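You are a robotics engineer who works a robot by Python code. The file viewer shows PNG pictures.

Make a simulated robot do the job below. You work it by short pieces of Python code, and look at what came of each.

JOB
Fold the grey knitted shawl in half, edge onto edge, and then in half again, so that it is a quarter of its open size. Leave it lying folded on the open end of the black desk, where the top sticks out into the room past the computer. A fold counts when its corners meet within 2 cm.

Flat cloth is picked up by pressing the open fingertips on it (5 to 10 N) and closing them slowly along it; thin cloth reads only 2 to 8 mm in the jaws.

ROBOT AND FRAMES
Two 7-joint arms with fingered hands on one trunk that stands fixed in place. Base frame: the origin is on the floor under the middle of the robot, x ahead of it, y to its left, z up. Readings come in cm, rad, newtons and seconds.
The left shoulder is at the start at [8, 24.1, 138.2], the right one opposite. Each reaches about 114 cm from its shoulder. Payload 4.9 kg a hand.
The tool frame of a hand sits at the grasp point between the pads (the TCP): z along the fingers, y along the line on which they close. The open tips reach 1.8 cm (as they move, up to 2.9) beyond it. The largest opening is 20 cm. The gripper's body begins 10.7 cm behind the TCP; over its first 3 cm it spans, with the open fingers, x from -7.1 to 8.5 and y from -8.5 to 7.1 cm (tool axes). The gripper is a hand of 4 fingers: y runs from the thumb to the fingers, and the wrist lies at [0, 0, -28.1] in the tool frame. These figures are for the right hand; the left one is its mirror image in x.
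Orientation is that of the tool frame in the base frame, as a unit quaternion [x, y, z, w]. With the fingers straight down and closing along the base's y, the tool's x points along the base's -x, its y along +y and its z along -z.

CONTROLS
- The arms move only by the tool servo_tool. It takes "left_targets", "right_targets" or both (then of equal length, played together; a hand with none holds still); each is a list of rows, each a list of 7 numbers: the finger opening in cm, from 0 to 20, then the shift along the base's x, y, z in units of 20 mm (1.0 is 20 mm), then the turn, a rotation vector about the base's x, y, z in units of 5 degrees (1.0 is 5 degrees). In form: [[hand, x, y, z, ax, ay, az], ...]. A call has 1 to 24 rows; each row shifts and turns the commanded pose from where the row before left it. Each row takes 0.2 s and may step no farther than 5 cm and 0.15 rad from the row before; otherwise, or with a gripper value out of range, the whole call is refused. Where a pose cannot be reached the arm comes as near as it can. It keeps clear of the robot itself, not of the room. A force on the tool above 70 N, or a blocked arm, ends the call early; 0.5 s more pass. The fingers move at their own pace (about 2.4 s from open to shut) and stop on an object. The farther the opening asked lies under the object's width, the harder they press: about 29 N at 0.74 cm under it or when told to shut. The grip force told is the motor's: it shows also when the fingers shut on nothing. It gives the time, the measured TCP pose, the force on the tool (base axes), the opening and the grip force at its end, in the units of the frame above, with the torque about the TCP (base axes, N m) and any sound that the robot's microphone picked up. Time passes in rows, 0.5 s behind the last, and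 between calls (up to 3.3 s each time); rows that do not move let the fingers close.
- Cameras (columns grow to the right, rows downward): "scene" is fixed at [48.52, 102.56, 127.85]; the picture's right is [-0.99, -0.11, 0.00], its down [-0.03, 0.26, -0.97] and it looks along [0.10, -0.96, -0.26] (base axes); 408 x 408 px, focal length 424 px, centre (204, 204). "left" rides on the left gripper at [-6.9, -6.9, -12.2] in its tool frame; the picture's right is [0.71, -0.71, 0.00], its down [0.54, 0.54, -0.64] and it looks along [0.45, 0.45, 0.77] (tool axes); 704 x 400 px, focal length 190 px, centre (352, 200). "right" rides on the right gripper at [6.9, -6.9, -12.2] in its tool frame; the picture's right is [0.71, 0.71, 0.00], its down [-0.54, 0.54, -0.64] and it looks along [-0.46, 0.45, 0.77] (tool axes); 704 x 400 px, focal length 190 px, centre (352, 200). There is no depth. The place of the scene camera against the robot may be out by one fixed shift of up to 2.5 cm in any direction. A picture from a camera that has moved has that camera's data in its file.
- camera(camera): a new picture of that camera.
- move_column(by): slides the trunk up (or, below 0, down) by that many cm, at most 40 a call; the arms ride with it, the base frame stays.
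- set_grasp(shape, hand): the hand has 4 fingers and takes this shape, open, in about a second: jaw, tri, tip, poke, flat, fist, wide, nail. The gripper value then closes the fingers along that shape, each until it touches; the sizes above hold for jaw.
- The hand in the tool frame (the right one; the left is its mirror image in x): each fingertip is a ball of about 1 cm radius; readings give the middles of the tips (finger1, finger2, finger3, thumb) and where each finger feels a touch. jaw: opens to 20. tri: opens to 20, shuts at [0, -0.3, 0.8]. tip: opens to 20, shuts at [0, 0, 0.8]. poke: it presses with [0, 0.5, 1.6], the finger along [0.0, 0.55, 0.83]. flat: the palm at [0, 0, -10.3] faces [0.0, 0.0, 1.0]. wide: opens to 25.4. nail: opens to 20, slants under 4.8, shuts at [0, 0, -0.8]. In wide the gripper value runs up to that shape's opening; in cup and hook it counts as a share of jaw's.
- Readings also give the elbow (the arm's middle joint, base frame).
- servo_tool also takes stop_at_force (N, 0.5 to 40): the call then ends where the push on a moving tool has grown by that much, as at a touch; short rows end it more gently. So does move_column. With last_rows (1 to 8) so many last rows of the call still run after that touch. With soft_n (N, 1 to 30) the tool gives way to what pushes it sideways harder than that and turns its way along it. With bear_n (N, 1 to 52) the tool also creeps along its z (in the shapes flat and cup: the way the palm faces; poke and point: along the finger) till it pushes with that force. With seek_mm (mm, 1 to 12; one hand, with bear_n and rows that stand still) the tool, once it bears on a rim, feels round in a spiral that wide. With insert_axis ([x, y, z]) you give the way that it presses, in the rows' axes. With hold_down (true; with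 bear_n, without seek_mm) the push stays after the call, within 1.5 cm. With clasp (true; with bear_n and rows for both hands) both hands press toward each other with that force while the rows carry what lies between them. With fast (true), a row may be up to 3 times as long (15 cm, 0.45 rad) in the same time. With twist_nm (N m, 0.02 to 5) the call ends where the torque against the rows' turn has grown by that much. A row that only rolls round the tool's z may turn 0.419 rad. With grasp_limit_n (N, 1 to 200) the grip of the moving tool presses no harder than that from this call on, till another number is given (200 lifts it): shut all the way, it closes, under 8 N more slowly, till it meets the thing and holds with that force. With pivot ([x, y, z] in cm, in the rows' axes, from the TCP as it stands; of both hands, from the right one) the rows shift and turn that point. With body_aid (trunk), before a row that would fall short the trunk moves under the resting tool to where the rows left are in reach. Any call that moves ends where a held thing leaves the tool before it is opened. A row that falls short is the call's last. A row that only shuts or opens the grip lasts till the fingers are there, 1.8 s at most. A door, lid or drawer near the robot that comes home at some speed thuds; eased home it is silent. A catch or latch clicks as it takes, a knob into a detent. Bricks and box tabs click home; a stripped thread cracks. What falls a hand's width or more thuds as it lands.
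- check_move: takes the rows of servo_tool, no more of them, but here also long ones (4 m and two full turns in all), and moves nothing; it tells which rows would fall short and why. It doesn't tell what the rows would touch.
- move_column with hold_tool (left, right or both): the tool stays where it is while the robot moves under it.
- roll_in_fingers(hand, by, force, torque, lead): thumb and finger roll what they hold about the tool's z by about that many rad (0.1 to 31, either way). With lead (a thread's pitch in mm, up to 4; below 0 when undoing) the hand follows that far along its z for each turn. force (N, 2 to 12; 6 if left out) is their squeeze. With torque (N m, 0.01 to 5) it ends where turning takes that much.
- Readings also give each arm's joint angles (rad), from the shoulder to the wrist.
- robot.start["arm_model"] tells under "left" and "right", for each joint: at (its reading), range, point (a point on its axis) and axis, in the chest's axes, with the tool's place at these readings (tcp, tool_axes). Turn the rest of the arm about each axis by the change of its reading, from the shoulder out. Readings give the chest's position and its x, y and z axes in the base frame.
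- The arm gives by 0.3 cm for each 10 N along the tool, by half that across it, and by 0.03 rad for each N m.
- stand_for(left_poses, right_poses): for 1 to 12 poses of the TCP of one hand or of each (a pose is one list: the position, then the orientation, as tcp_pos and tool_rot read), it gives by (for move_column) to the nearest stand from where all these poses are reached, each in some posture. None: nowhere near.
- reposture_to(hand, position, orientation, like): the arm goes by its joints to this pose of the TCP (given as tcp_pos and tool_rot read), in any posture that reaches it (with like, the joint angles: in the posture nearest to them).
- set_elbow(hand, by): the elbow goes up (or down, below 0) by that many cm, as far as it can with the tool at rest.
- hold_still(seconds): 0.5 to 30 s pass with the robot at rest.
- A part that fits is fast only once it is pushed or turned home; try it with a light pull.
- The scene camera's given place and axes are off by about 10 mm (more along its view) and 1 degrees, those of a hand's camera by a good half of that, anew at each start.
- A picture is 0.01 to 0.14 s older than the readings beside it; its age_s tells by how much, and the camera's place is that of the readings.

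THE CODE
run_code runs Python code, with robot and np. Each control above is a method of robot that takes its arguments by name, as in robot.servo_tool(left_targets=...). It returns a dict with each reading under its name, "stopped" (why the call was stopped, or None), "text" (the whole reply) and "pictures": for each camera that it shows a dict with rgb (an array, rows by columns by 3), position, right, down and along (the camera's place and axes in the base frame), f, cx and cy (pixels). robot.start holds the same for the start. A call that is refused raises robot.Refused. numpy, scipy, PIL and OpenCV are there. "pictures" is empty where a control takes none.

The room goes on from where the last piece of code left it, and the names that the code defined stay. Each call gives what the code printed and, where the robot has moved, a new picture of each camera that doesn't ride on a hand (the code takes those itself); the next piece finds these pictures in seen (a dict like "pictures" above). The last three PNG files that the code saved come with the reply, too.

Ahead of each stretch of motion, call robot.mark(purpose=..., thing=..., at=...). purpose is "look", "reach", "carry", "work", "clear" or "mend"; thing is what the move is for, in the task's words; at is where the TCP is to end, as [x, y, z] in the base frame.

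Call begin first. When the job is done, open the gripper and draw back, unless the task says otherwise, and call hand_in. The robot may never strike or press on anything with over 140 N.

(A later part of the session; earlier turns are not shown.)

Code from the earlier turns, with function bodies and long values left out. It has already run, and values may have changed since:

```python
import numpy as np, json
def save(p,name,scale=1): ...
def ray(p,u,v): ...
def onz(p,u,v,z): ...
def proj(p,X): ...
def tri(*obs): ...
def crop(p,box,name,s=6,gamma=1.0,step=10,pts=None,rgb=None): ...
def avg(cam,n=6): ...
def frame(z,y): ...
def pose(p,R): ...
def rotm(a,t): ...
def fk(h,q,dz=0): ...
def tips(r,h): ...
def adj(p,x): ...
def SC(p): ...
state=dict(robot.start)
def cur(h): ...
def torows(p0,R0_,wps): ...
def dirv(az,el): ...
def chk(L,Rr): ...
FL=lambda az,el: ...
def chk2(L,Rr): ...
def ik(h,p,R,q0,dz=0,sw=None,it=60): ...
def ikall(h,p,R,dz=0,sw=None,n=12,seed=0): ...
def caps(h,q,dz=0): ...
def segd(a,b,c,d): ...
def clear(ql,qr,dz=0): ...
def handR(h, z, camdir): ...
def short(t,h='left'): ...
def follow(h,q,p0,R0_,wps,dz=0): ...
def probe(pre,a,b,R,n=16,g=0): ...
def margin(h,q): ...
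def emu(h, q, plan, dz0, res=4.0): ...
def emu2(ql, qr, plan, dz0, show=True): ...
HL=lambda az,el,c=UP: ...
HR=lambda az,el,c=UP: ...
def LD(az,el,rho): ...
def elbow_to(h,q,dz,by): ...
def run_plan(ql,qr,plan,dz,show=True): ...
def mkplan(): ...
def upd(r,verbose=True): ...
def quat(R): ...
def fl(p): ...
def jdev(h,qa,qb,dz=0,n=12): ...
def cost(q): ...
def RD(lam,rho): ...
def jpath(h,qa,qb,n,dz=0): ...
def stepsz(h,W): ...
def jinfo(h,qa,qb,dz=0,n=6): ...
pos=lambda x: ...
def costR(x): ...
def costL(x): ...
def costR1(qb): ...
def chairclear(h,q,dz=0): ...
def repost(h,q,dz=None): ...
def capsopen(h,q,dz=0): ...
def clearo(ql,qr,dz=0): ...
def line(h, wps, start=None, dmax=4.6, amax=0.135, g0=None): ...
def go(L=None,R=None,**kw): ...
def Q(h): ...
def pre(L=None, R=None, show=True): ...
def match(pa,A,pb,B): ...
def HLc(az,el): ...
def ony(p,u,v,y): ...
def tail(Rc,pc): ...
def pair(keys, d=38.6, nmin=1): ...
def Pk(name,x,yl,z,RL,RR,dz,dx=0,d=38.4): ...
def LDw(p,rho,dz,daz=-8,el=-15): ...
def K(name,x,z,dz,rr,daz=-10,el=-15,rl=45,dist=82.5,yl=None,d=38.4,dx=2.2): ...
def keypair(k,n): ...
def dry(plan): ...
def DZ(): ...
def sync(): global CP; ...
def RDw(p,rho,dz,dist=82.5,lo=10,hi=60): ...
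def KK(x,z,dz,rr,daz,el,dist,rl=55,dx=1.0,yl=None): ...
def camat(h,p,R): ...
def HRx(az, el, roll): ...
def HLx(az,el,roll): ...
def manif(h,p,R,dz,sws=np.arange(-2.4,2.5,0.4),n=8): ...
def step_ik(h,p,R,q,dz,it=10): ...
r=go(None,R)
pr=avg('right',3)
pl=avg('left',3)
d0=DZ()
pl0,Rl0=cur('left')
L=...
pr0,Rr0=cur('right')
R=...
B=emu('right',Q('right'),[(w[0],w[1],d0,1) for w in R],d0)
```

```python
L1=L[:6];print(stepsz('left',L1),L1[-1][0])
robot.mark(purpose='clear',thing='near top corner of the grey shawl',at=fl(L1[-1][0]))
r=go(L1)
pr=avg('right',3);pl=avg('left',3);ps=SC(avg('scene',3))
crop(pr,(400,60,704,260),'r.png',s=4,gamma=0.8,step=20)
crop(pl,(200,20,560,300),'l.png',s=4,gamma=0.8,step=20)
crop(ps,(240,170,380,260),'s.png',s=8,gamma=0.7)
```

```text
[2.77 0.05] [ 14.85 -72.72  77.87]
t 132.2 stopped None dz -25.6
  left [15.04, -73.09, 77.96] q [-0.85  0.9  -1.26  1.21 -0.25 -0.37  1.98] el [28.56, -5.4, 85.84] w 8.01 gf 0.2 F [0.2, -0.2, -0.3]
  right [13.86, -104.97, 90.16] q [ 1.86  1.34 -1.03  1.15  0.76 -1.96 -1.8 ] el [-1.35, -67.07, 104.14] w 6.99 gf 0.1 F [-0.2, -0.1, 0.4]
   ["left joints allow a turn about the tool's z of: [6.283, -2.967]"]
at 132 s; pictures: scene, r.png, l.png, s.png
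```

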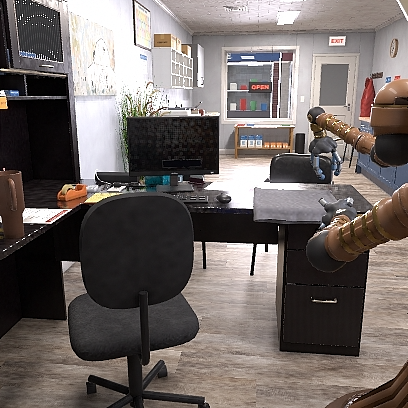

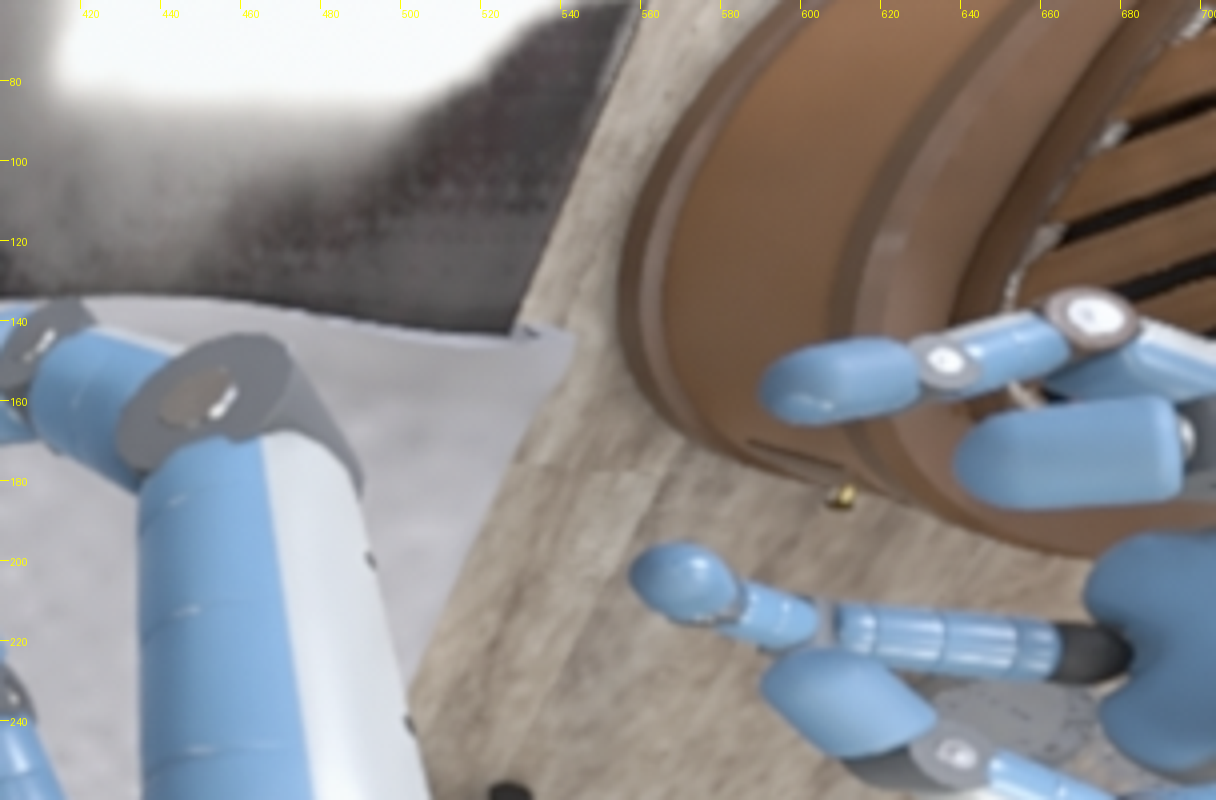

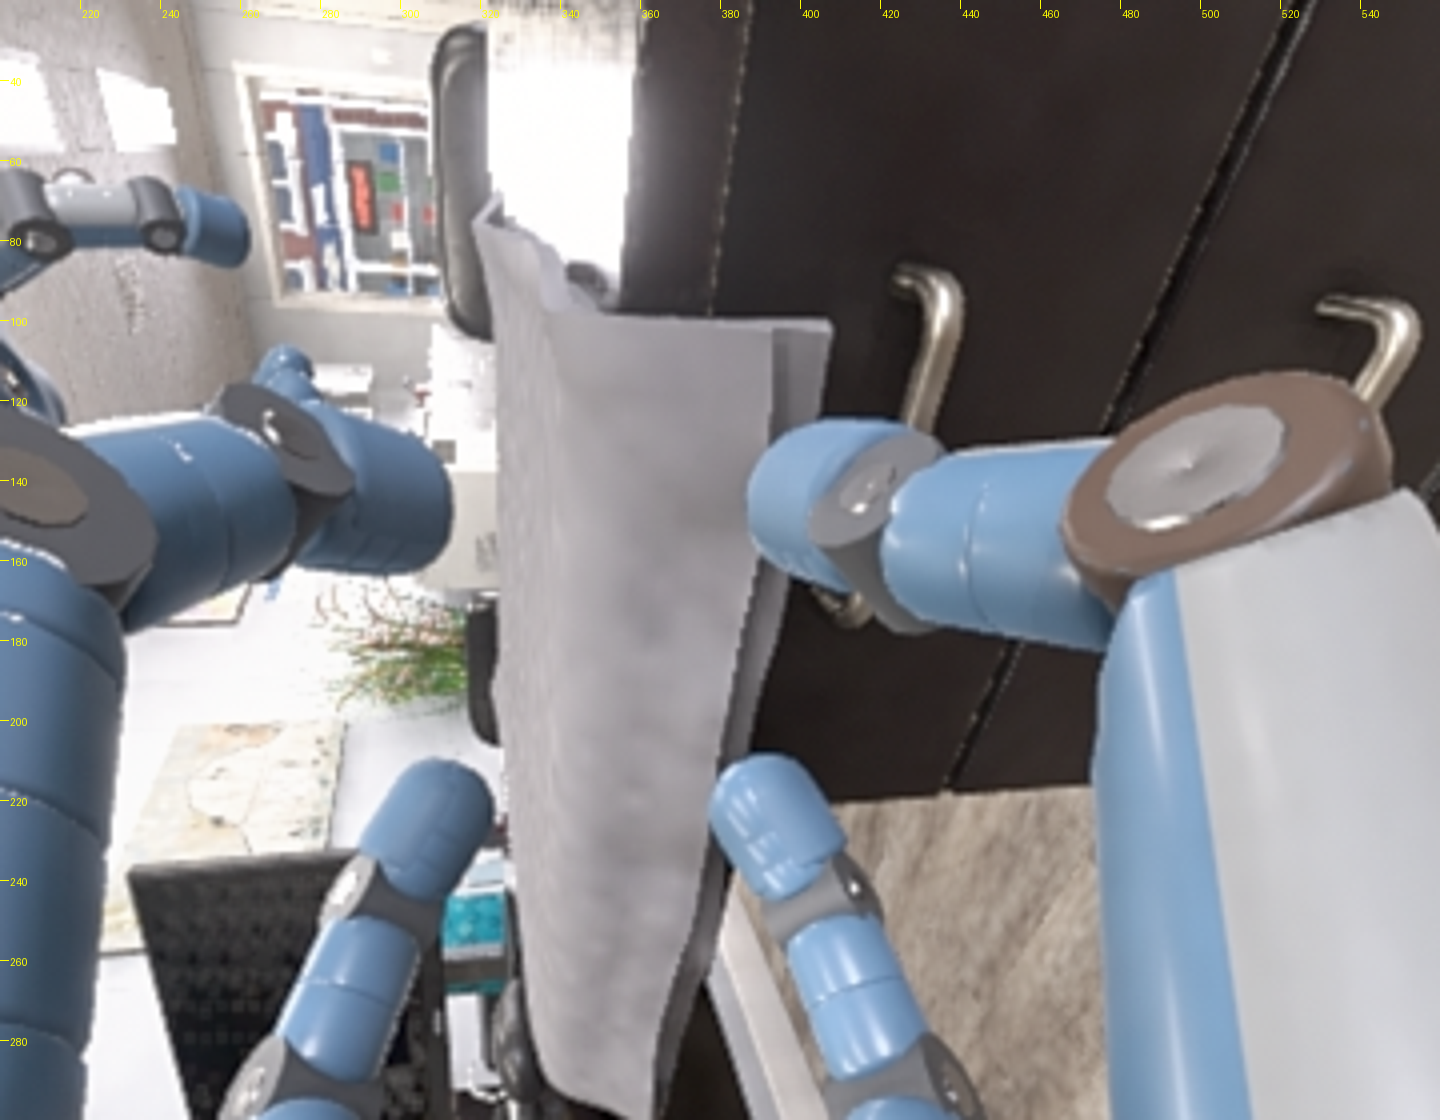

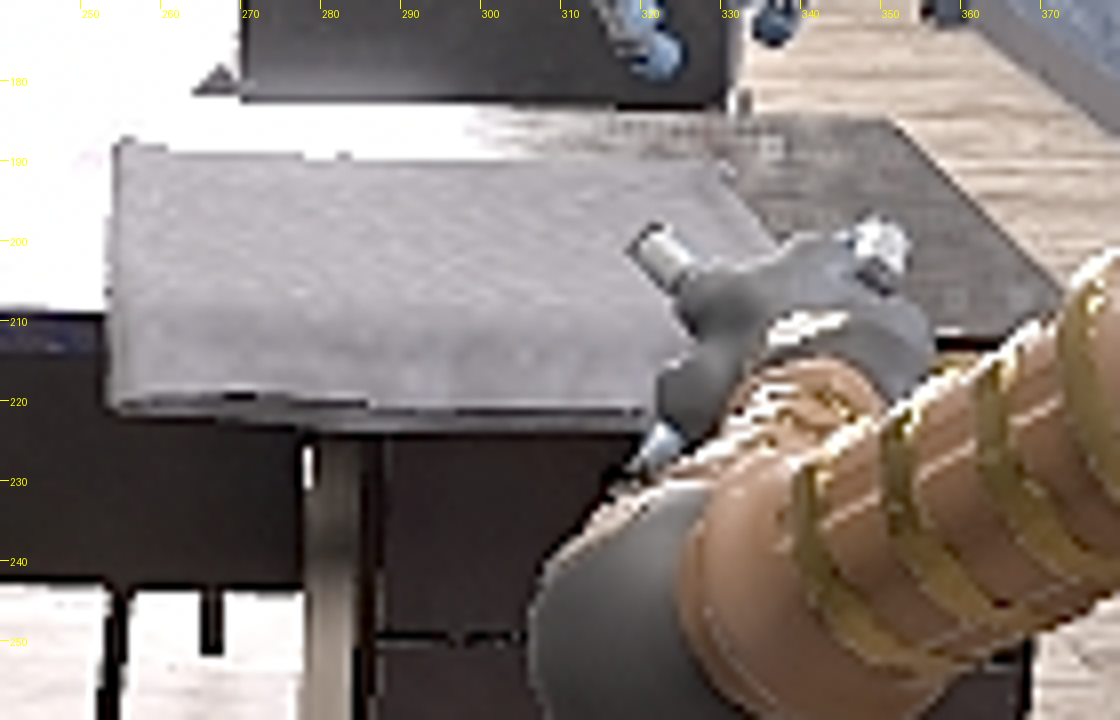

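```python
sync();d0=DZ()
L=line('left',[([42,-72,87],HLx(-68,-6,90),8,9)])
pr0,Rr0=cur('right')
R=[(pr0,Rr0,7)]*1+line('right',[([14,-98,91],HRx(-100,-40,125),8,7),([14,-88,90],HRx(-100,-15,160),8,6),([14.5,-75,87],HRx(-98,15,180),8,6)])
print(stepsz('left',L),stepsz('right',R));pre(L,R)
```

```text
[3.16 0.05] [2.23 0.16]
left 20 [-0.73  0.98 -1.13  1.15 -0.35 -0.56  2.  ] e0.00 (1.0, 7) [34. -5. 89.]
right 20 [ 1.84 -0.5  -0.45  2.34 -1.58 -0.2   0.51] e1.61 (0.03, 1) [15. -8. 71.]
clear (np.float64(1.9), 'cam', 'palm') | every row is in reach
at 132 s; pictures: scene
```

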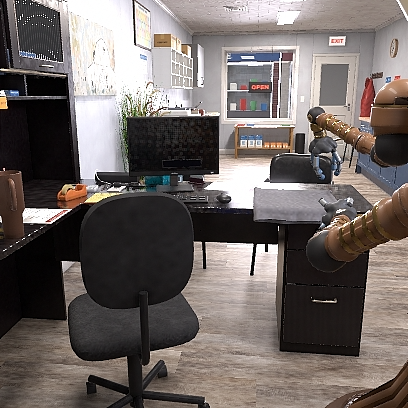

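```python
R=[(pr0,Rr0,7)]*1+line('right',[([14,-98,91],HRx(-100,-40,125),8,8),([14,-88,90],HRx(-100,-15,160),8,6),([14.5,-75,87],HRx(-98,15,180),8,6)])
print(stepsz('right',R),chk2(L+[L[-1]]*(len(R)-len(L)),R))
robot.mark(purpose='reach',thing='near edge of the half-folded grey shawl',at=[12,-80,75.5])
r=go(L,R)
print(state['trunk travel left (down, up)'])
pr=avg('right',2);pl=avg('left',2)
crop(pr,(0,0,704,400),'r.png',s=2,gamma=0.8,step=50)
crop(pl,(0,0,704,400),'l.png',s=2,gamma=0.8,step=50)
```

```text
[2.23 0.14] every row is in reach
t 137.9 stopped None dz -25.6
  left [42.22, -71.59, 86.68] q [-0.73  0.97 -1.12  1.15 -0.35 -0.55  1.98] el [33.65, -3.84, 88.6] w 8.02 gf 0.1 F [-0.3, 0.7, -0.4]
  right [14.71, -75.25, 87.02] q [ 1.68 -0.45 -0.35  2.32 -1.59 -0.3   0.56] el [11.24, -8.22, 70.51] w 7.95 gf 0.1 F [0.0, -0.3, -0.5]
   ["left joints allow a turn about the tool's z of: [6.283, -1.92]", "right joints allow a turn about the tool's z of: [2.443, -3.491]"]
[-14.3, 69.7]
at 138 s; pictures: scene, r.png, l.png
```

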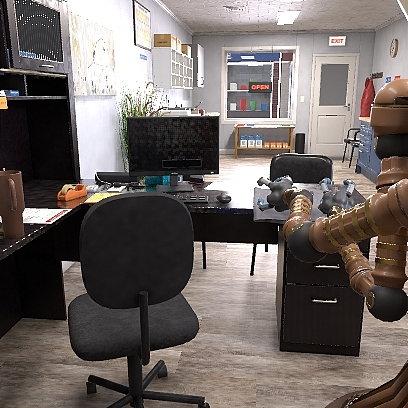

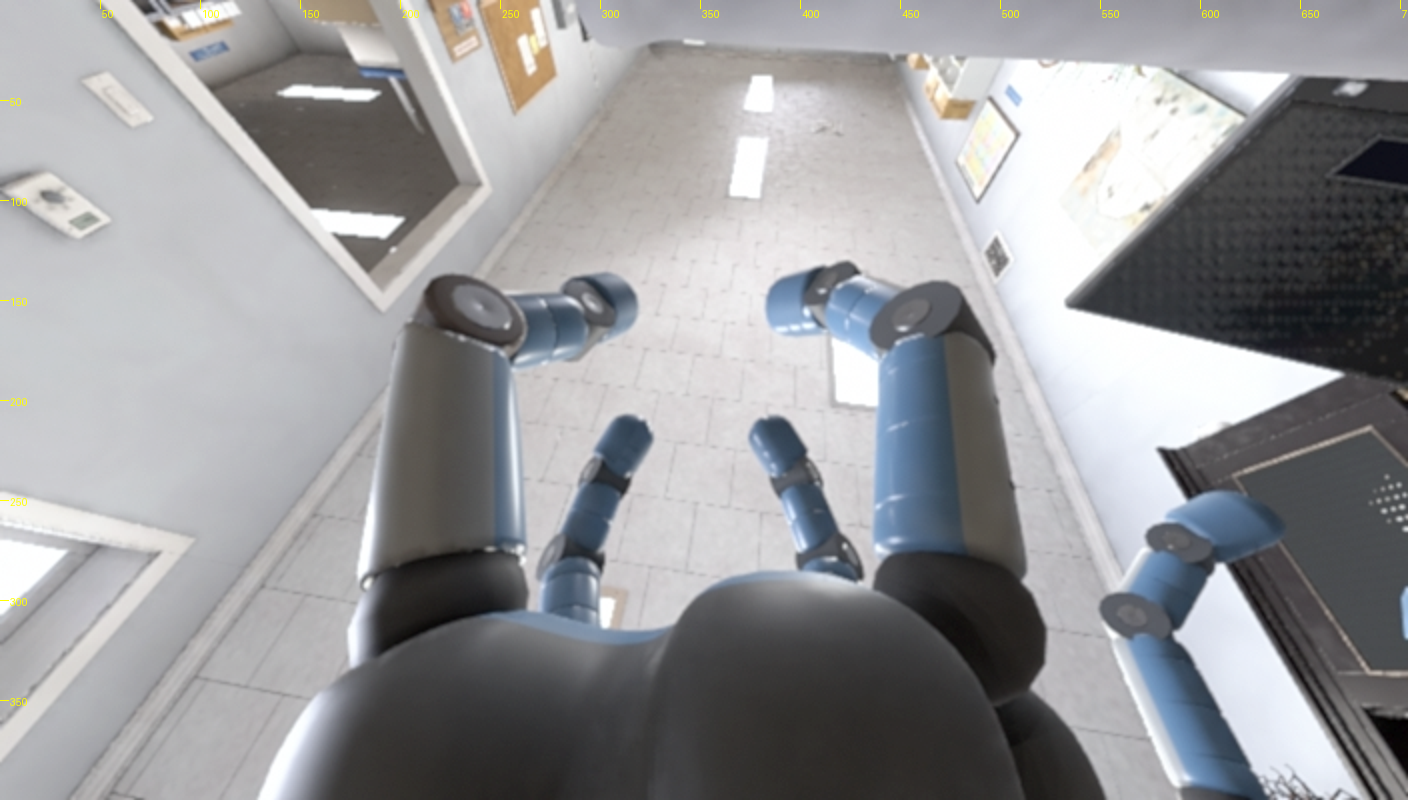

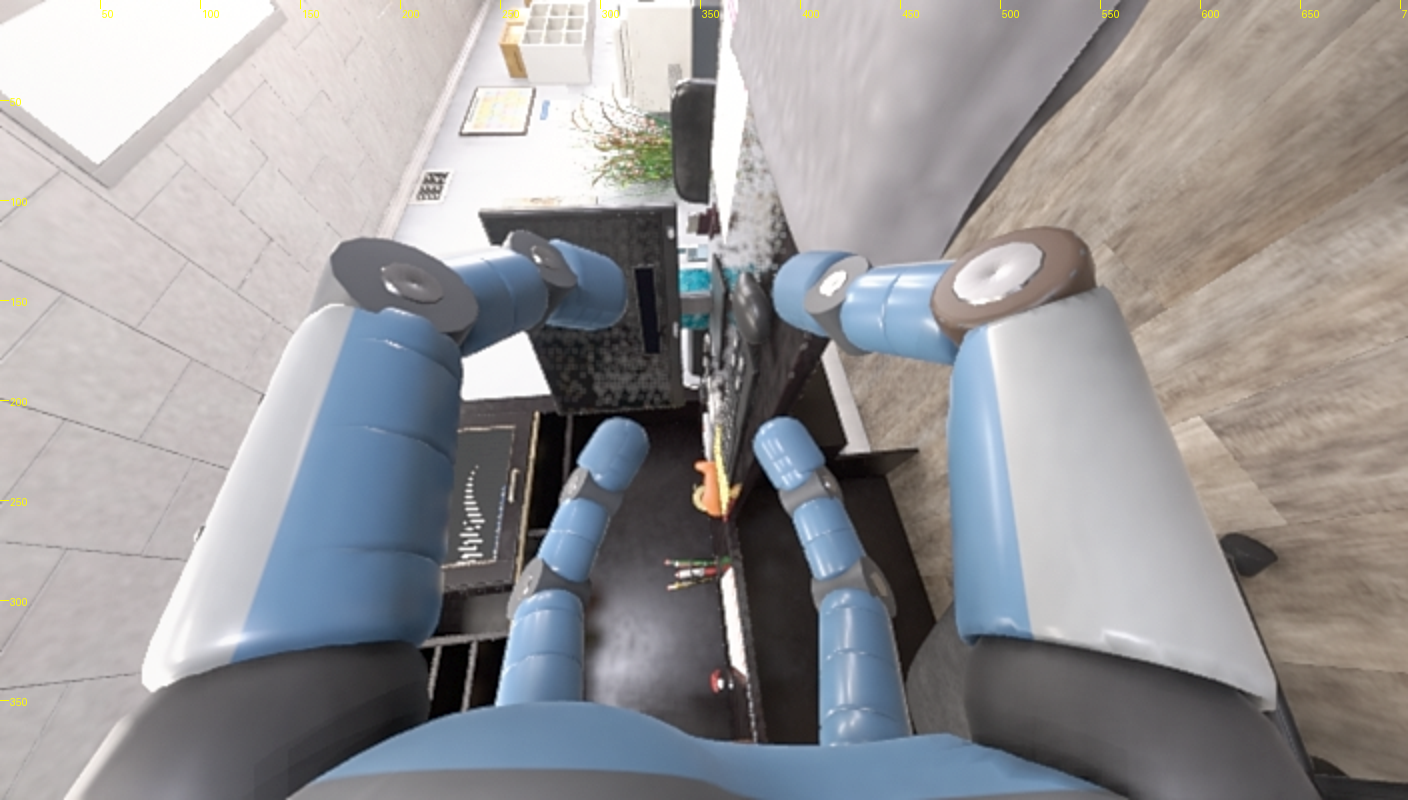

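```python
ps=SC(avg('scene',3))
pts=[proj(ps,np.array(p)) for p in ([0,0,40],[0,0,56],[0,0,70],[11.24,-8.22,70.5],[11.24,-8.22,56.5],[8,0,56],[12,0,56],[8,0,45],[12,0,45],[8,0,70])]
print(np.round(pts,0))
crop(ps,(300,230,408,408),'s.png',s=6,gamma=0.7,pts=pts)
sync()
print(robot.stand_for(left_poses=[fl([46.3,-79.8,76])+quat(HLx(-68,-8,90))],right_poses=[fl([14.5,-80.5,72.5])+quat(HRx(-98,15,180))])['text'])
```

```text
[[430. 421.]
 [438. 369.]
 [445. 321.]
 [389. 302.]
 [384. 347.]
 [406. 367.]
 [390. 366.]
 [401. 403.]
 [386. 402.]
 [412. 320.]]
by: None
at 138 s; pictures: scene, s.png
```

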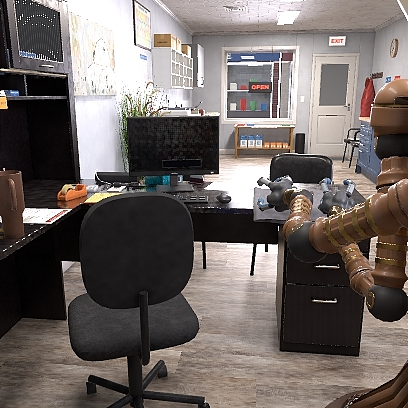

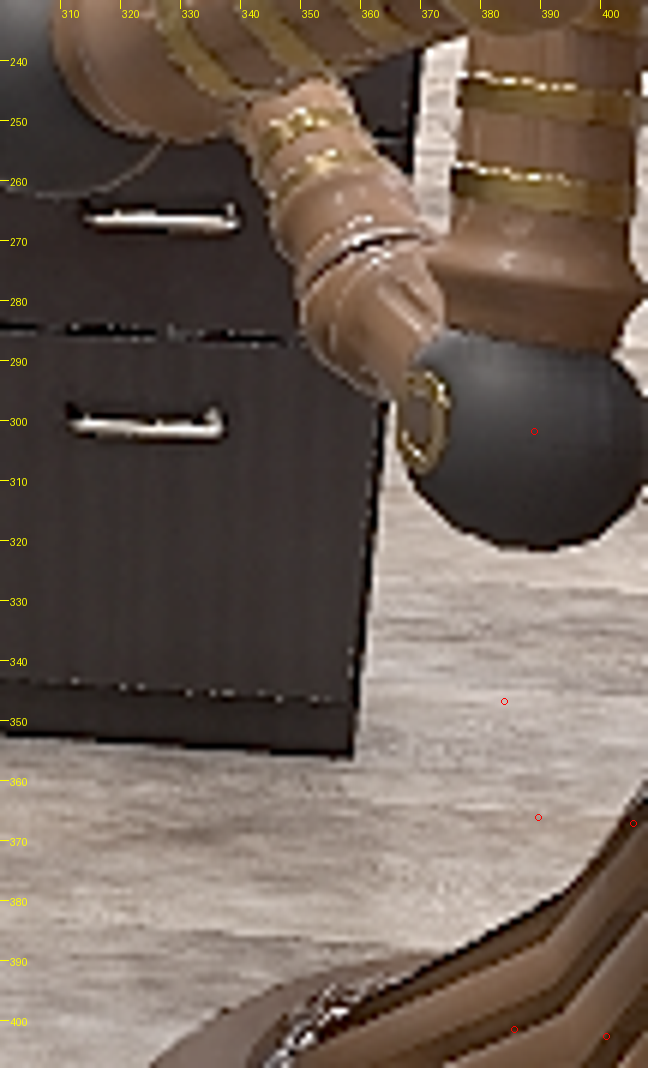

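```python
def SF(l=None,r=None):
    kw={}
    if l:kw['left_poses']=[fl(p)+quat(R) for p,R in l]
    if r:kw['right_poses']=[fl(p)+quat(R) for p,R in r]
    return robot.stand_for(**kw)['text']
for p in ([46.3,-79.8,76],[46.3,-79,76],[44.5,-79,73.5],[46,-78,75],[44,-78,74]):
    print(p,[(el,SF(l=[(p,HLx(-69,el,90))])) for el in (-15,-8,0)])
for el in (25,15,0,-10):
    print(el,SF(r=[([14.5,-80.5,72.5],HRx(-98,el,180))]),SF(r=[([12,-80,75.5],HRx(-108,el,180))]))
```

```text
[46.3, -79.8, 76] [(-15, 'by: None'), (-8, 'by: None'), (0, 'by: None')]
[46.3, -79, 76] [(-15, 'by: None'), (-8, 'by: None'), (0, 'by: None')]
[44.5, -79, 73.5] [(-15, 'by: None'), (-8, 'by: None'), (0, 'by: None')]
[46, -78, 75] [(-15, 'by: None'), (-8, 'by: None'), (0, 'by: None')]
[44, -78, 74] [(-15, 'by: None'), (-8, 'by: None'), (0, 'by: None')]
25 by: 0.0 by: 0.0
15 by: 0.0 by: 0.0
0 by: 0.0 by: 0.0
-10 by: 0.0 by: 0.0
at 138 s; pictures: scene
```

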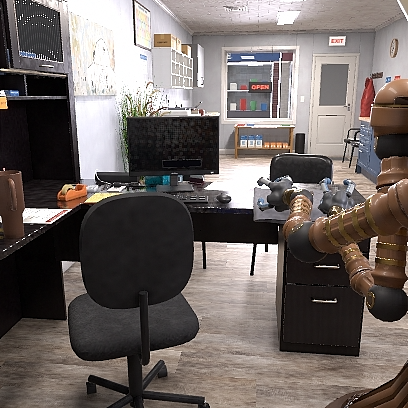

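```python
sync();d0=DZ();ql=Q('left');qr=Q('right')
for by in (6,8,10,12,14):
    o=np.array([0,0,by])
    for el in (-8,-14):
        W=[(np.array([44.5,-79,73.5])+o,HLx(-69,el,90),8),(np.array([46.3,-79.8,76])+o,HLx(-69,el,90),8)]
        A=emu('left',ql,[(w[0],w[1],d0,6) for w in W],d0)
        print(by,el,[(round(a[-1][1],1),round(a[-1][0][3],2)) for a in A],chk2(W,None)[:200])
```

```text
6 -8 [(0.1, np.float64(0.32)), (0.4, np.float64(0.24))] left hand would fall short: row 1, 2 (row 1: the arm is stretched; short by 0.5 cm and 0.0 rad; the last pose is in reach with the trunk moved by -5.0 cm; with body_aid the robot looks for a place fro
6 -14 [(0.0, np.float64(0.41)), (0.1, np.float64(0.2))] every row is in reach
8 -8 [(0.0, np.float64(0.46)), (0.1, np.float64(0.35))] every row is in reach
8 -14 [(0.0, np.float64(0.51)), (0.0, np.float64(0.4))] every row is in reach
10 -8 [(0.0, np.float64(0.55)), (0.0, np.float64(0.46))] every row is in reach
10 -14 [(0.0, np.float64(0.58)), (0.0, np.float64(0.49))] every row is in reach
12 -8 [(0.0, np.float64(0.62)), (0.0, np.float64(0.54))] every row is in reach
12 -14 [(0.0, np.float64(0.64)), (0.0, np.float64(0.55))] every row is in reach
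14 -8 [(0.0, np.float64(0.67)), (0.0, np.float64(0.59))] every row is in reach
14 -14 [(0.0, np.float64(0.68)), (0.0, np.float64(0.6))] every row is in reach
at 138 s; pictures: scene
```

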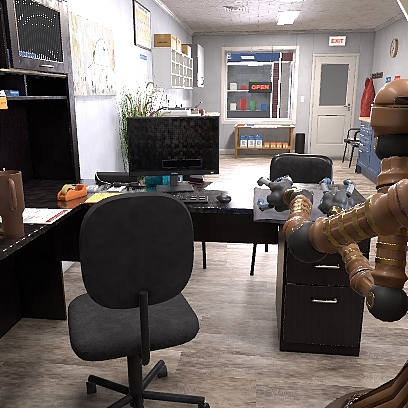

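```python
L=line('left',[([43.5,-72.5,82.5],HLx(-68,-6,90),8,5)])
R=line('right',[([14.5,-76,72.5],HRx(-95,18,180),9.5,5)])
a,b=pre(L,R)
print(stepsz('right',R))
B=emu('right',b,[(R[-1][0],R[-1][1],d0-9,4)],d0)[-1][-1];print(B,fk('right',B[0],d0-9)[2][3])
```

```text
left 5 [-0.79  0.94 -1.06  1.   -0.5  -0.44  2.09] e0.05 (0.91, 7) [32. -5. 88.]
right 5 [ 1.25 -0.42 -0.    1.95 -2.31 -0.54  1.46] e0.03 (0.24, 1) [  4. -10.  70.]
clear (np.float64(3.4), 'cam', 'palm') | every row is in reach
[2.91 0.01]
(array([ 1.44, -0.44, -0.13,  2.17, -2.1 , -0.35,  1.18]), 0.0036139839045442428, np.float64(-34.59000000000002)) [ 6.87 -9.17 61.01]
at 138 s; pictures: scene
```

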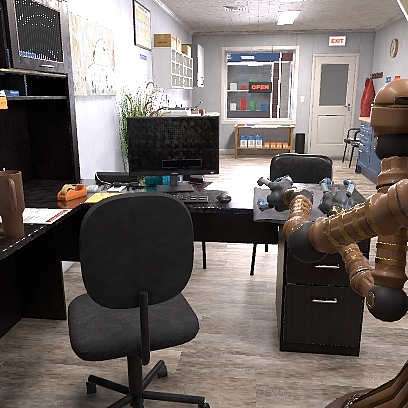

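```python
R=line('right',[([14.5,-76.3,74],HRx(-96,12,180),10,5)])
print(chk2(L,R))
r=go(L,R)
pr=avg('right',3);pl=avg('left',3)
crop(pr,(100,0,604,300),'r.png',s=3,gamma=0.7,step=20)
crop(pl,(0,0,704,400),'l.png',s=2,gamma=0.8,step=50)
```

```text
every row is in reach
t 139.4 stopped None dz -25.5
  left [43.4, -72.68, 82.76] q [-0.8   0.94 -1.04  1.   -0.52 -0.44  2.08] el [31.31, -5.18, 87.82] w 8.02 gf 0.2 F [-0.6, 0.0, -0.8]
  right [14.46, -75.92, 74.04] q [ 1.32 -0.44 -0.07  2.06 -2.   -0.44  1.13] el [4.59, -9.09, 70.27] w 9.92 gf 0.0 F [0.4, -0.8, 0.0]
   ["left joints allow a turn about the tool's z of: [6.283, -2.269]", "right joints allow a turn about the tool's z of: [0.873, -4.712]"]
at 139 s; pictures: scene, r.png, l.png
```

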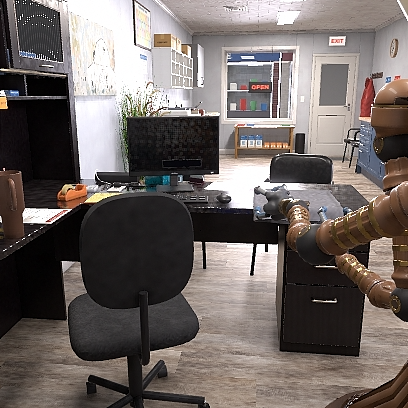

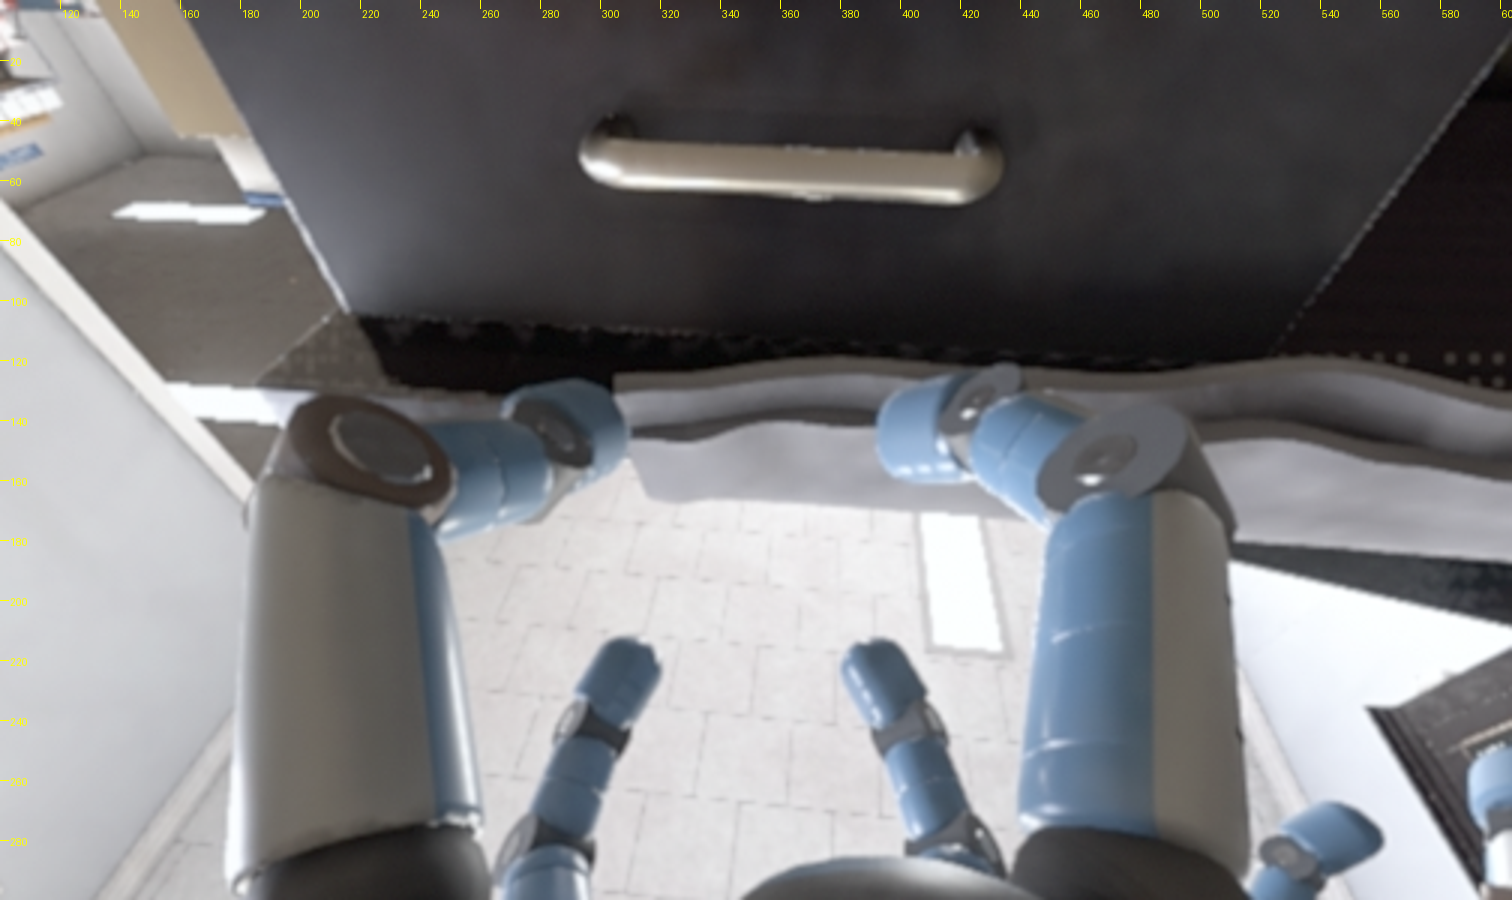

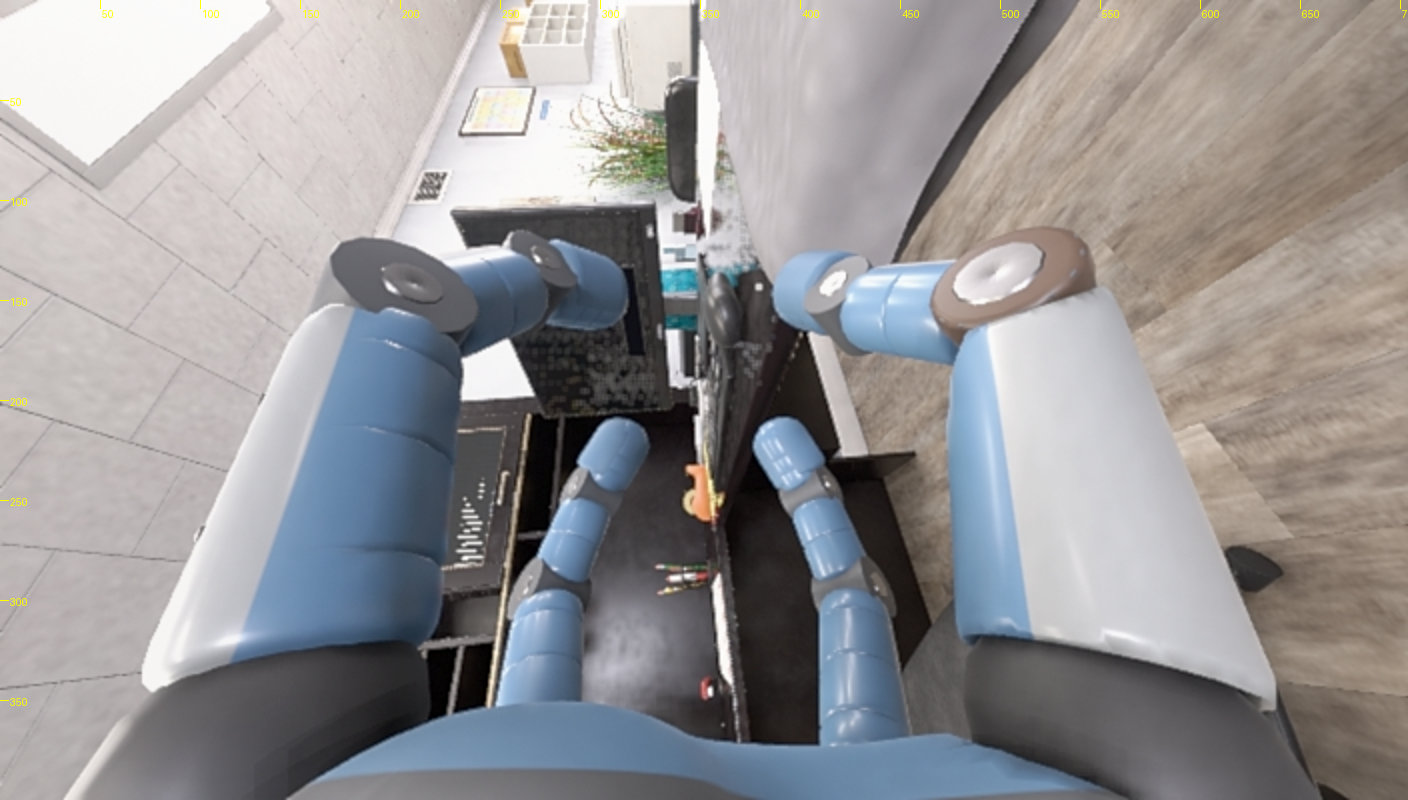

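```python
cl=camat('left',[15.04,-73.09,77.96],L1[-1][1])
print('A',tri((pr,305,127),(cl,407.5,101)),'D',tri((pr,306,143),(cl,393,102.5)))
print('handle',tri((pr,301,39),(cl,425,89)))
polyA=[(407.5,101),(405,125),(396,165),(388,200),(386,225),(377,262),(368,285)]
polyD=[(393,102.5),(392,125),(388,162),(381,205),(378,232),(372,262),(364,288)]
print(match(pr,[(320,126),(340,126),(360,122),(380,121),(400,122),(460,127),(500,126),(540,122)],cl,polyA))
print(match(pr,[(320,145),(340,143),(360,138),(380,139),(510,143),(540,146)],cl,polyD))
print(tips(state,'right'));print(state['chest position'],fk('right',Q('right'),DZ())[2][3])
print('slab lower edge',[ony(pr,u,v,-83.3).round(1) for u,v in((200,128),(250,130))])
```

```text
A (array([  9.4, -81.3,  71.2]), [0.32, 0.32]) D (array([  9.5, -81. ,  72.8]), [0.15, 0.15])
handle (array([  8.7, -87. ,  66.3]), [0.16, 0.16])
(320, 126) [405.2 122.8] (array([ 11.2, -80.9,  70.9]), [0.01, 0.01])
(340, 126) [401.7 139.5] (array([ 13. , -80.9,  70.8]), [0.07, 0.07])
(360, 122) [399.3 150.5] (array([ 14.6, -81.4,  70.6]), [0.01, 0.01])
(380, 121) [396.8 161.4] (array([ 16.3, -81.6,  70.5]), [0.08, 0.08])
(400, 122) [393.8 174.5] (array([ 18. , -81.6,  70.5]), [0.03, 0.03])
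(460, 127) [387.6 204.5] (array([ 22.9, -81.3,  70.5]), [0.05, 0.05])
(500, 126) [386.5 218.2] (array([ 25.8, -81.3,  70.2]), [0.04, 0.04])
(540, 122) [384.4 231.7] (array([ 28.8, -81.5,  69.9]), [0.14, 0.14])
None
(320, 145) [392.2 120.9] (array([ 11. , -80.6,  72.6]), [0.04, 0.04])
(340, 143) [390.5 138.5] (array([ 12.9, -80.7,  72.3]), [0.01, 0.01])
(360, 138) [389.1 151.9] (array([ 14.7, -81.2,  72. ]), [0.01, 0.01])
(380, 139) [387.4 165.9] (array([ 16.5, -81.1,  71.9]), [0.0, 0.0])
(510, 143) [378.5 227.1] (array([ 27.2, -80.9,  71.4]), [0.01, 0.01])
(540, 146) [376.9 237.5] (array([ 29.4, -80.7,  71.3]), [0.03, 0.03])
None
[[ 18.52 -78.03  70.1 ]
 [ 18.63 -76.44  78.32]
 [ 10.3  -75.37  78.24]
 [ 10.11 -77.21  70.01]]
[0.24, -0.2, 112.59] [ 4.73 -9.27 70.2 ]
slab lower edge [array([ -2.9, -83.3,  73.5]), array([  2.8, -83.3,  73.3])]
at 139 s; pictures: none, as the robot has not moved
```

```python
def scoopR(y,z,op,az,el,xt=11.3):
    R=HRx(az,el,180);r_=op/2+1
    T=np.array([[r_,0,.8],[0,r_,.8],[-r_,0,.8],[0,-r_,.8]])@R.T
    lo=T[np.argsort(T[:,2])[:2]];p=np.array([xt-lo[:,0].min(),y-lo[:,1].mean(),z-lo[:,2].mean()])
    return (p,R,op)
sync()
K1=[scoopR(-79.3,68.8,10,-94,14,11)+(2,),scoopR(-82.6,68.8,10,-92,20)+(3,),scoopR(-82.7,70.3,10,-92,20)+(2,),scoopR(-81.3,71.3,9,-94,20)+(2,),scoopR(-79.9,72.6,7.5,-99,18)+(2,),scoopR(-79.6,73.9,6,-105,15)+(2,)]
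for k in K1:print(k[0].round(1))
R=line('right',K1);print(stepsz('right',R));a,b=pre(None,R)
B=emu('right',Q('right'),[(w[0],w[1],DZ(),1) for w in R],DZ())
for x in B:print(x[-1][0],fk('right',x[-1][0],DZ())[2][3].round(0))
```

```text
[ 15.4 -77.5  72.7]
[ 15.6 -80.4  72.5]
[ 15.6 -80.5  74. ]
[ 15.3 -79.2  74.7]
[ 14.9 -78.1  75.5]
[ 14.4 -78.1  76.4]
[1.12 0.06]
left 13 [-0.8   0.94 -1.04  1.   -0.52 -0.44  2.08] e0.00 (0.92, 7) [32. -5. 87.]
right 13 [ 1.36 -0.34 -0.17  2.02 -1.92 -0.63  0.96] e0.04 (0.51, 1) [  6. -13.  69.]
clear (np.float64(5.7), 'cam', 'palm') | every row is in reach
[ 1.28 -0.42 -0.04  2.03 -2.06 -0.45  1.2 ] [  4. -10.  70.]
[ 1.24 -0.4  -0.    1.99 -2.11 -0.46  1.27] [  4. -11.  69.]
[ 1.18 -0.38  0.05  1.95 -2.19 -0.49  1.36] [  3. -13.  69.]
[ 1.13 -0.35  0.1   1.9  -2.26 -0.51  1.45] [  3. -14.  69.]
[ 1.08 -0.33  0.15  1.86 -2.34 -0.54  1.54] [  3. -15.  69.]
[ 1.09 -0.33  0.14  1.88 -2.32 -0.52  1.52] [  3. -15.  69.]
[ 1.1  -0.33  0.14  1.9  -2.31 -0.51  1.5 ] [  3. -15.  69.]
[ 1.12 -0.34  0.11  1.91 -2.28 -0.52  1.46] [  3. -15.  69.]
[ 1.14 -0.35  0.08  1.93 -2.26 -0.53  1.42] [  3. -14.  69.]
[ 1.2  -0.35  0.02  1.96 -2.18 -0.55  1.31] [  4. -13.  69.]
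[ 1.25 -0.36 -0.04  1.98 -2.1  -0.57  1.21] [  5. -13.  69.]
[ 1.31 -0.35 -0.11  2.   -2.01 -0.59  1.08] [  6. -13.  69.]
[ 1.36 -0.34 -0.17  2.02 -1.92 -0.63  0.96] [  6. -13.  69.]
at 139 s; pictures: scene
```

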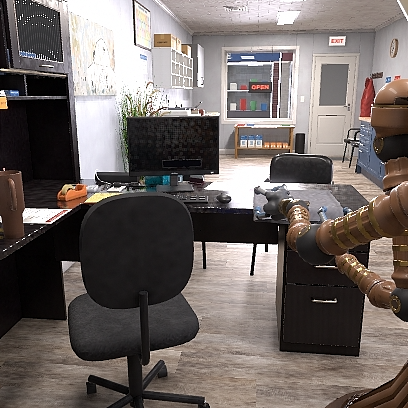

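```python
def gl(h,W,keys):
    # spread the opening evenly over the rows
    g=[state[h+'_gripper_width']]+[k[2] for k in keys];t=np.r_[0,np.cumsum([k[3] for k in keys])]
    return [(w[0],w[1],float(np.interp(i+1,t,g))) for i,w in enumerate(W)]
robot.mark(purpose='reach',thing='near corner pair of the grey shawl',at=[12.3,-80,76])
r=go(None,line('right',K1[:3]),stop_at_force=6)
print(tips(state,'right'))
pr=avg('right',3);pl=avg('left',3)
crop(pr,(150,50,554,300),'r.png',s=3,gamma=0.7,step=20)
```

```text
t 142.5 stopped None dz -25.5
  left [43.42, -72.67, 82.74] q [-0.8   0.94 -1.04  1.   -0.51 -0.44  2.08] el [31.31, -5.18, 87.82] w 8.02 gf 0.1 F [0.5, 0.8, -1.1]
  right [15.61, -80.86, 74.1] q [ 1.09 -0.32  0.14  1.9  -2.28 -0.5   1.47] el [2.53, -14.98, 69.01] w 9.93 gf 0.0 F [-0.6, -0.6, 0.3]
   ["right joints allow a turn about the tool's z of: [0.349, -4.887]"]
[[ 19.8  -83.17  70.42]
 [ 19.8  -80.55  78.37]
 [ 11.42 -80.07  78.24]
 [ 11.36 -82.94  70.3 ]]
at 142 s; pictures: scene, r.png
```

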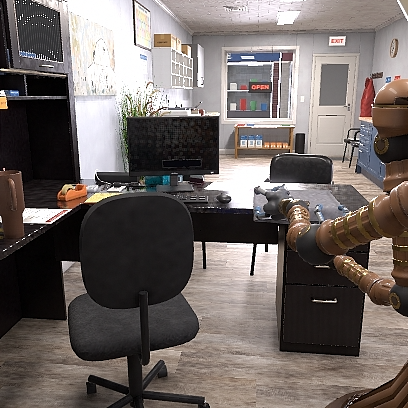

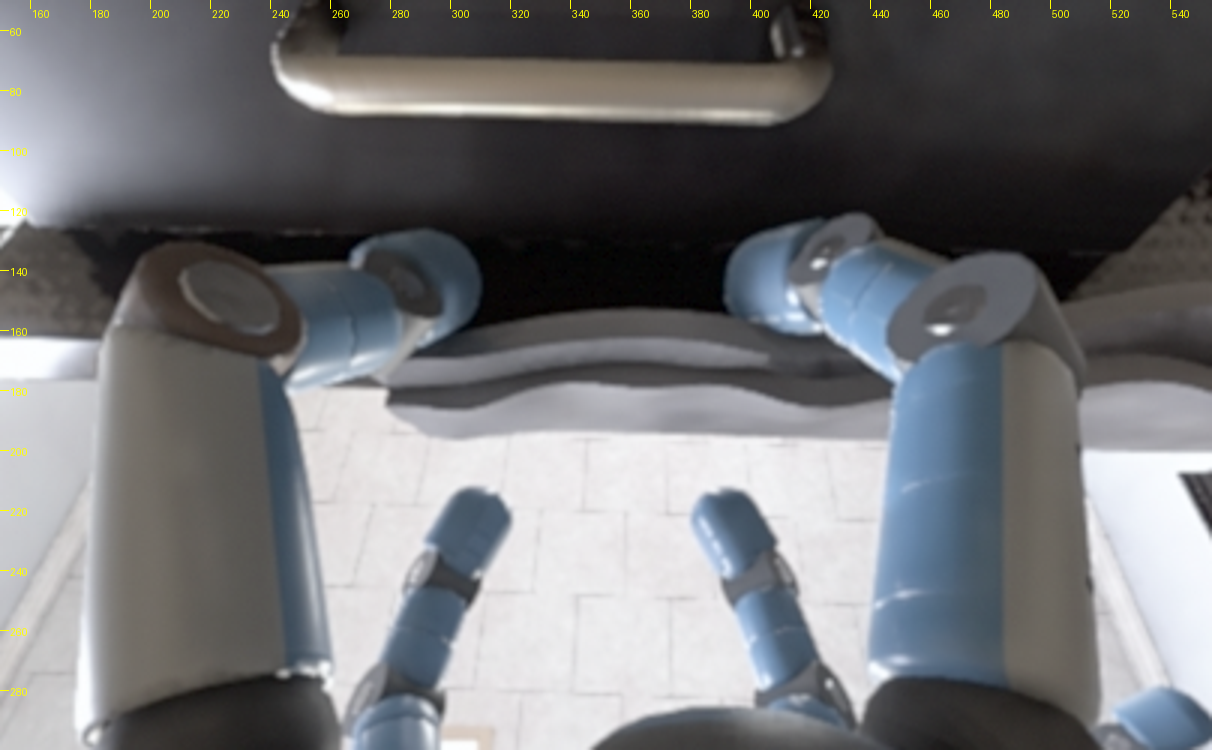

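```python
ks=K1[3:];R=gl('right',line('right',ks),ks)
r=go(None,R,stop_at_force=6)
print(tips(state,'right'))
pr=avg('right',3);pl=avg('left',3)
crop(pr,(150,50,554,300),'r.png',s=3,gamma=0.7,step=20)
ps=SC(avg('scene',3));crop(ps,(240,170,380,260),'s.png',s=8,gamma=0.7)
```

```text
t 144.7 stopped None dz -25.6
  left [43.41, -72.67, 82.75] q [-0.8   0.94 -1.04  1.   -0.52 -0.44  2.08] el [31.29, -5.21, 87.91] w 8.02 gf 0.0 F [0.7, 0.7, 0.2]
  right [14.6, -78.04, 76.24] q [ 1.32 -0.34 -0.14  2.01 -1.94 -0.65  0.98] el [5.96, -13.12, 68.89] w 5.61 gf 8.4 F [0.2, -0.5, -0.4]
   ["right joints allow a turn about the tool's z of: [1.92, -4.189]"]
[[ 15.89 -78.83  74.84]
 [ 16.12 -77.99  77.66]
 [ 13.22 -77.31  77.72]
 [ 12.64 -78.27  74.54]]
at 145 s; pictures: scene, r.png, s.png
```

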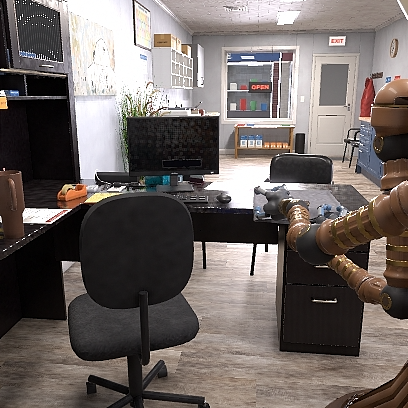

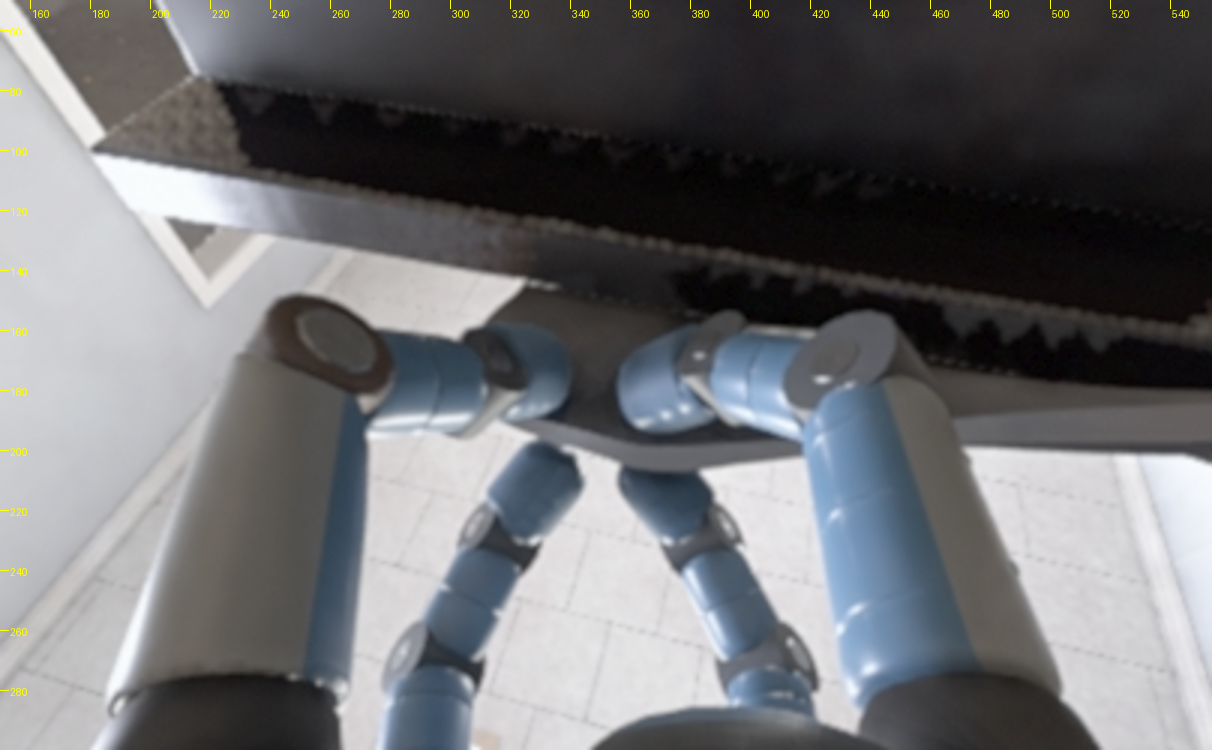

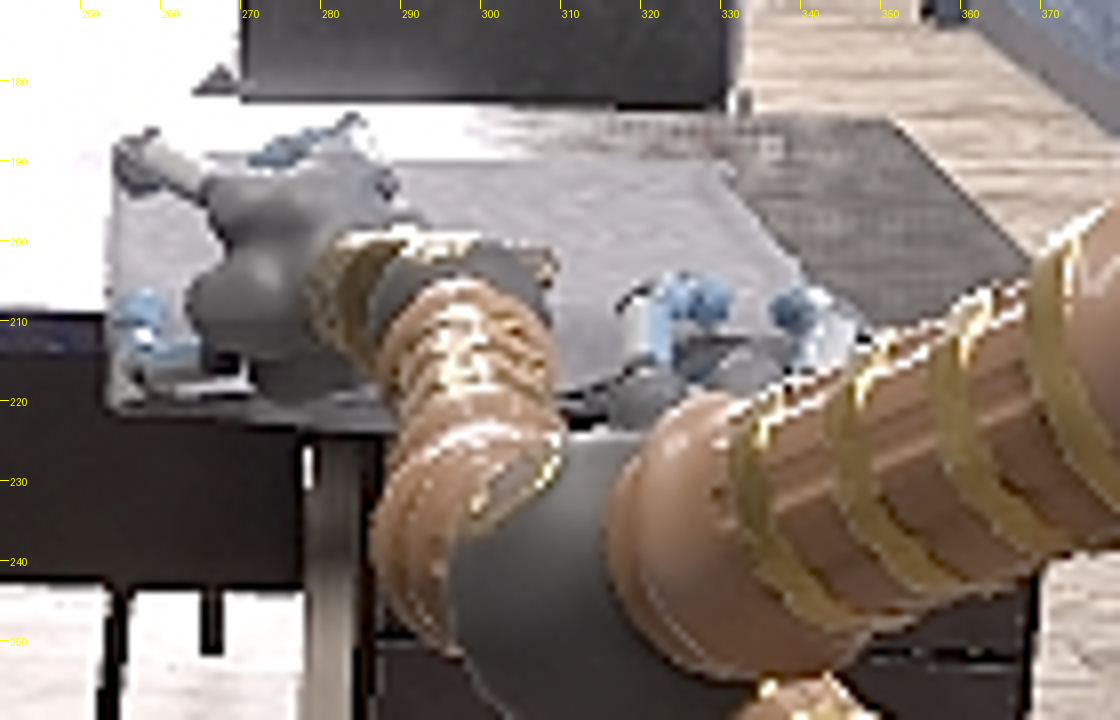

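```python
print(r['text'])
crop(pr,(290,130,450,240),'r.png',s=8,gamma=0.6,step=10,pts=[proj(pr,t) for t in tips(state,'right')])
crop(pl,(0,0,704,400),'l.png',s=2,gamma=0.8,step=50)
```

```text
t: 144.7
left_tcp_pos: [43.41, -72.67, 82.75]
left_tool_rot: [0.62, 0.407, -0.133, 0.657]
left_ft_force: [0.7, 0.7, 0.2]
left_wrist_torque: [-0.01, 0.0, 0.0]
left_gripper_width: 8.02
left_finger_force: 0.0
left_shape: jaw
left_fingertips: [[-4.92, 0.0, 0.77], [-0.02, 4.89, 0.75], [4.94, -0.08, 0.79], [0.0, -4.98, 0.81]]
left_joint angles: [-0.796, 0.939, -1.04, 1.0, -0.517, -0.436, 2.08]
left_elbow: [31.29, -5.21, 87.91]
right_tcp_pos: [14.6, -78.04, 76.24]
right_tool_rot: [0.584, 0.161, -0.398, 0.689]
right_ft_force: [0.2, -0.5, -0.4]
right_wrist_torque: [0.03, 0.0, 0.0]
right_gripper_width: 5.61
right_finger_force: 8.4
right_shape: jaw
right_fingertips: [[2.06, 0.0, 0.05], [-0.03, 2.08, -0.04], [-2.15, -0.01, 0.05], [0.01, -2.59, 0.24]]
right_joint angles: [1.325, -0.34, -0.145, 2.009, -1.939, -0.646, 0.981]
right_elbow: [5.96, -13.12, 68.89]
right joints allow a turn about the tool's z of: [1.92, -4.189]
trunk travel left (down, up): [-14.3, 69.7]
chest position: [0.17, -0.22, 112.46]
chest axes: [[1.0, 0.0, -0.002], [0.0, 1.0, 0.0029], [0.002, -0.0029, 1.0]]
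at 145 s; pictures: r.png, l.png
```

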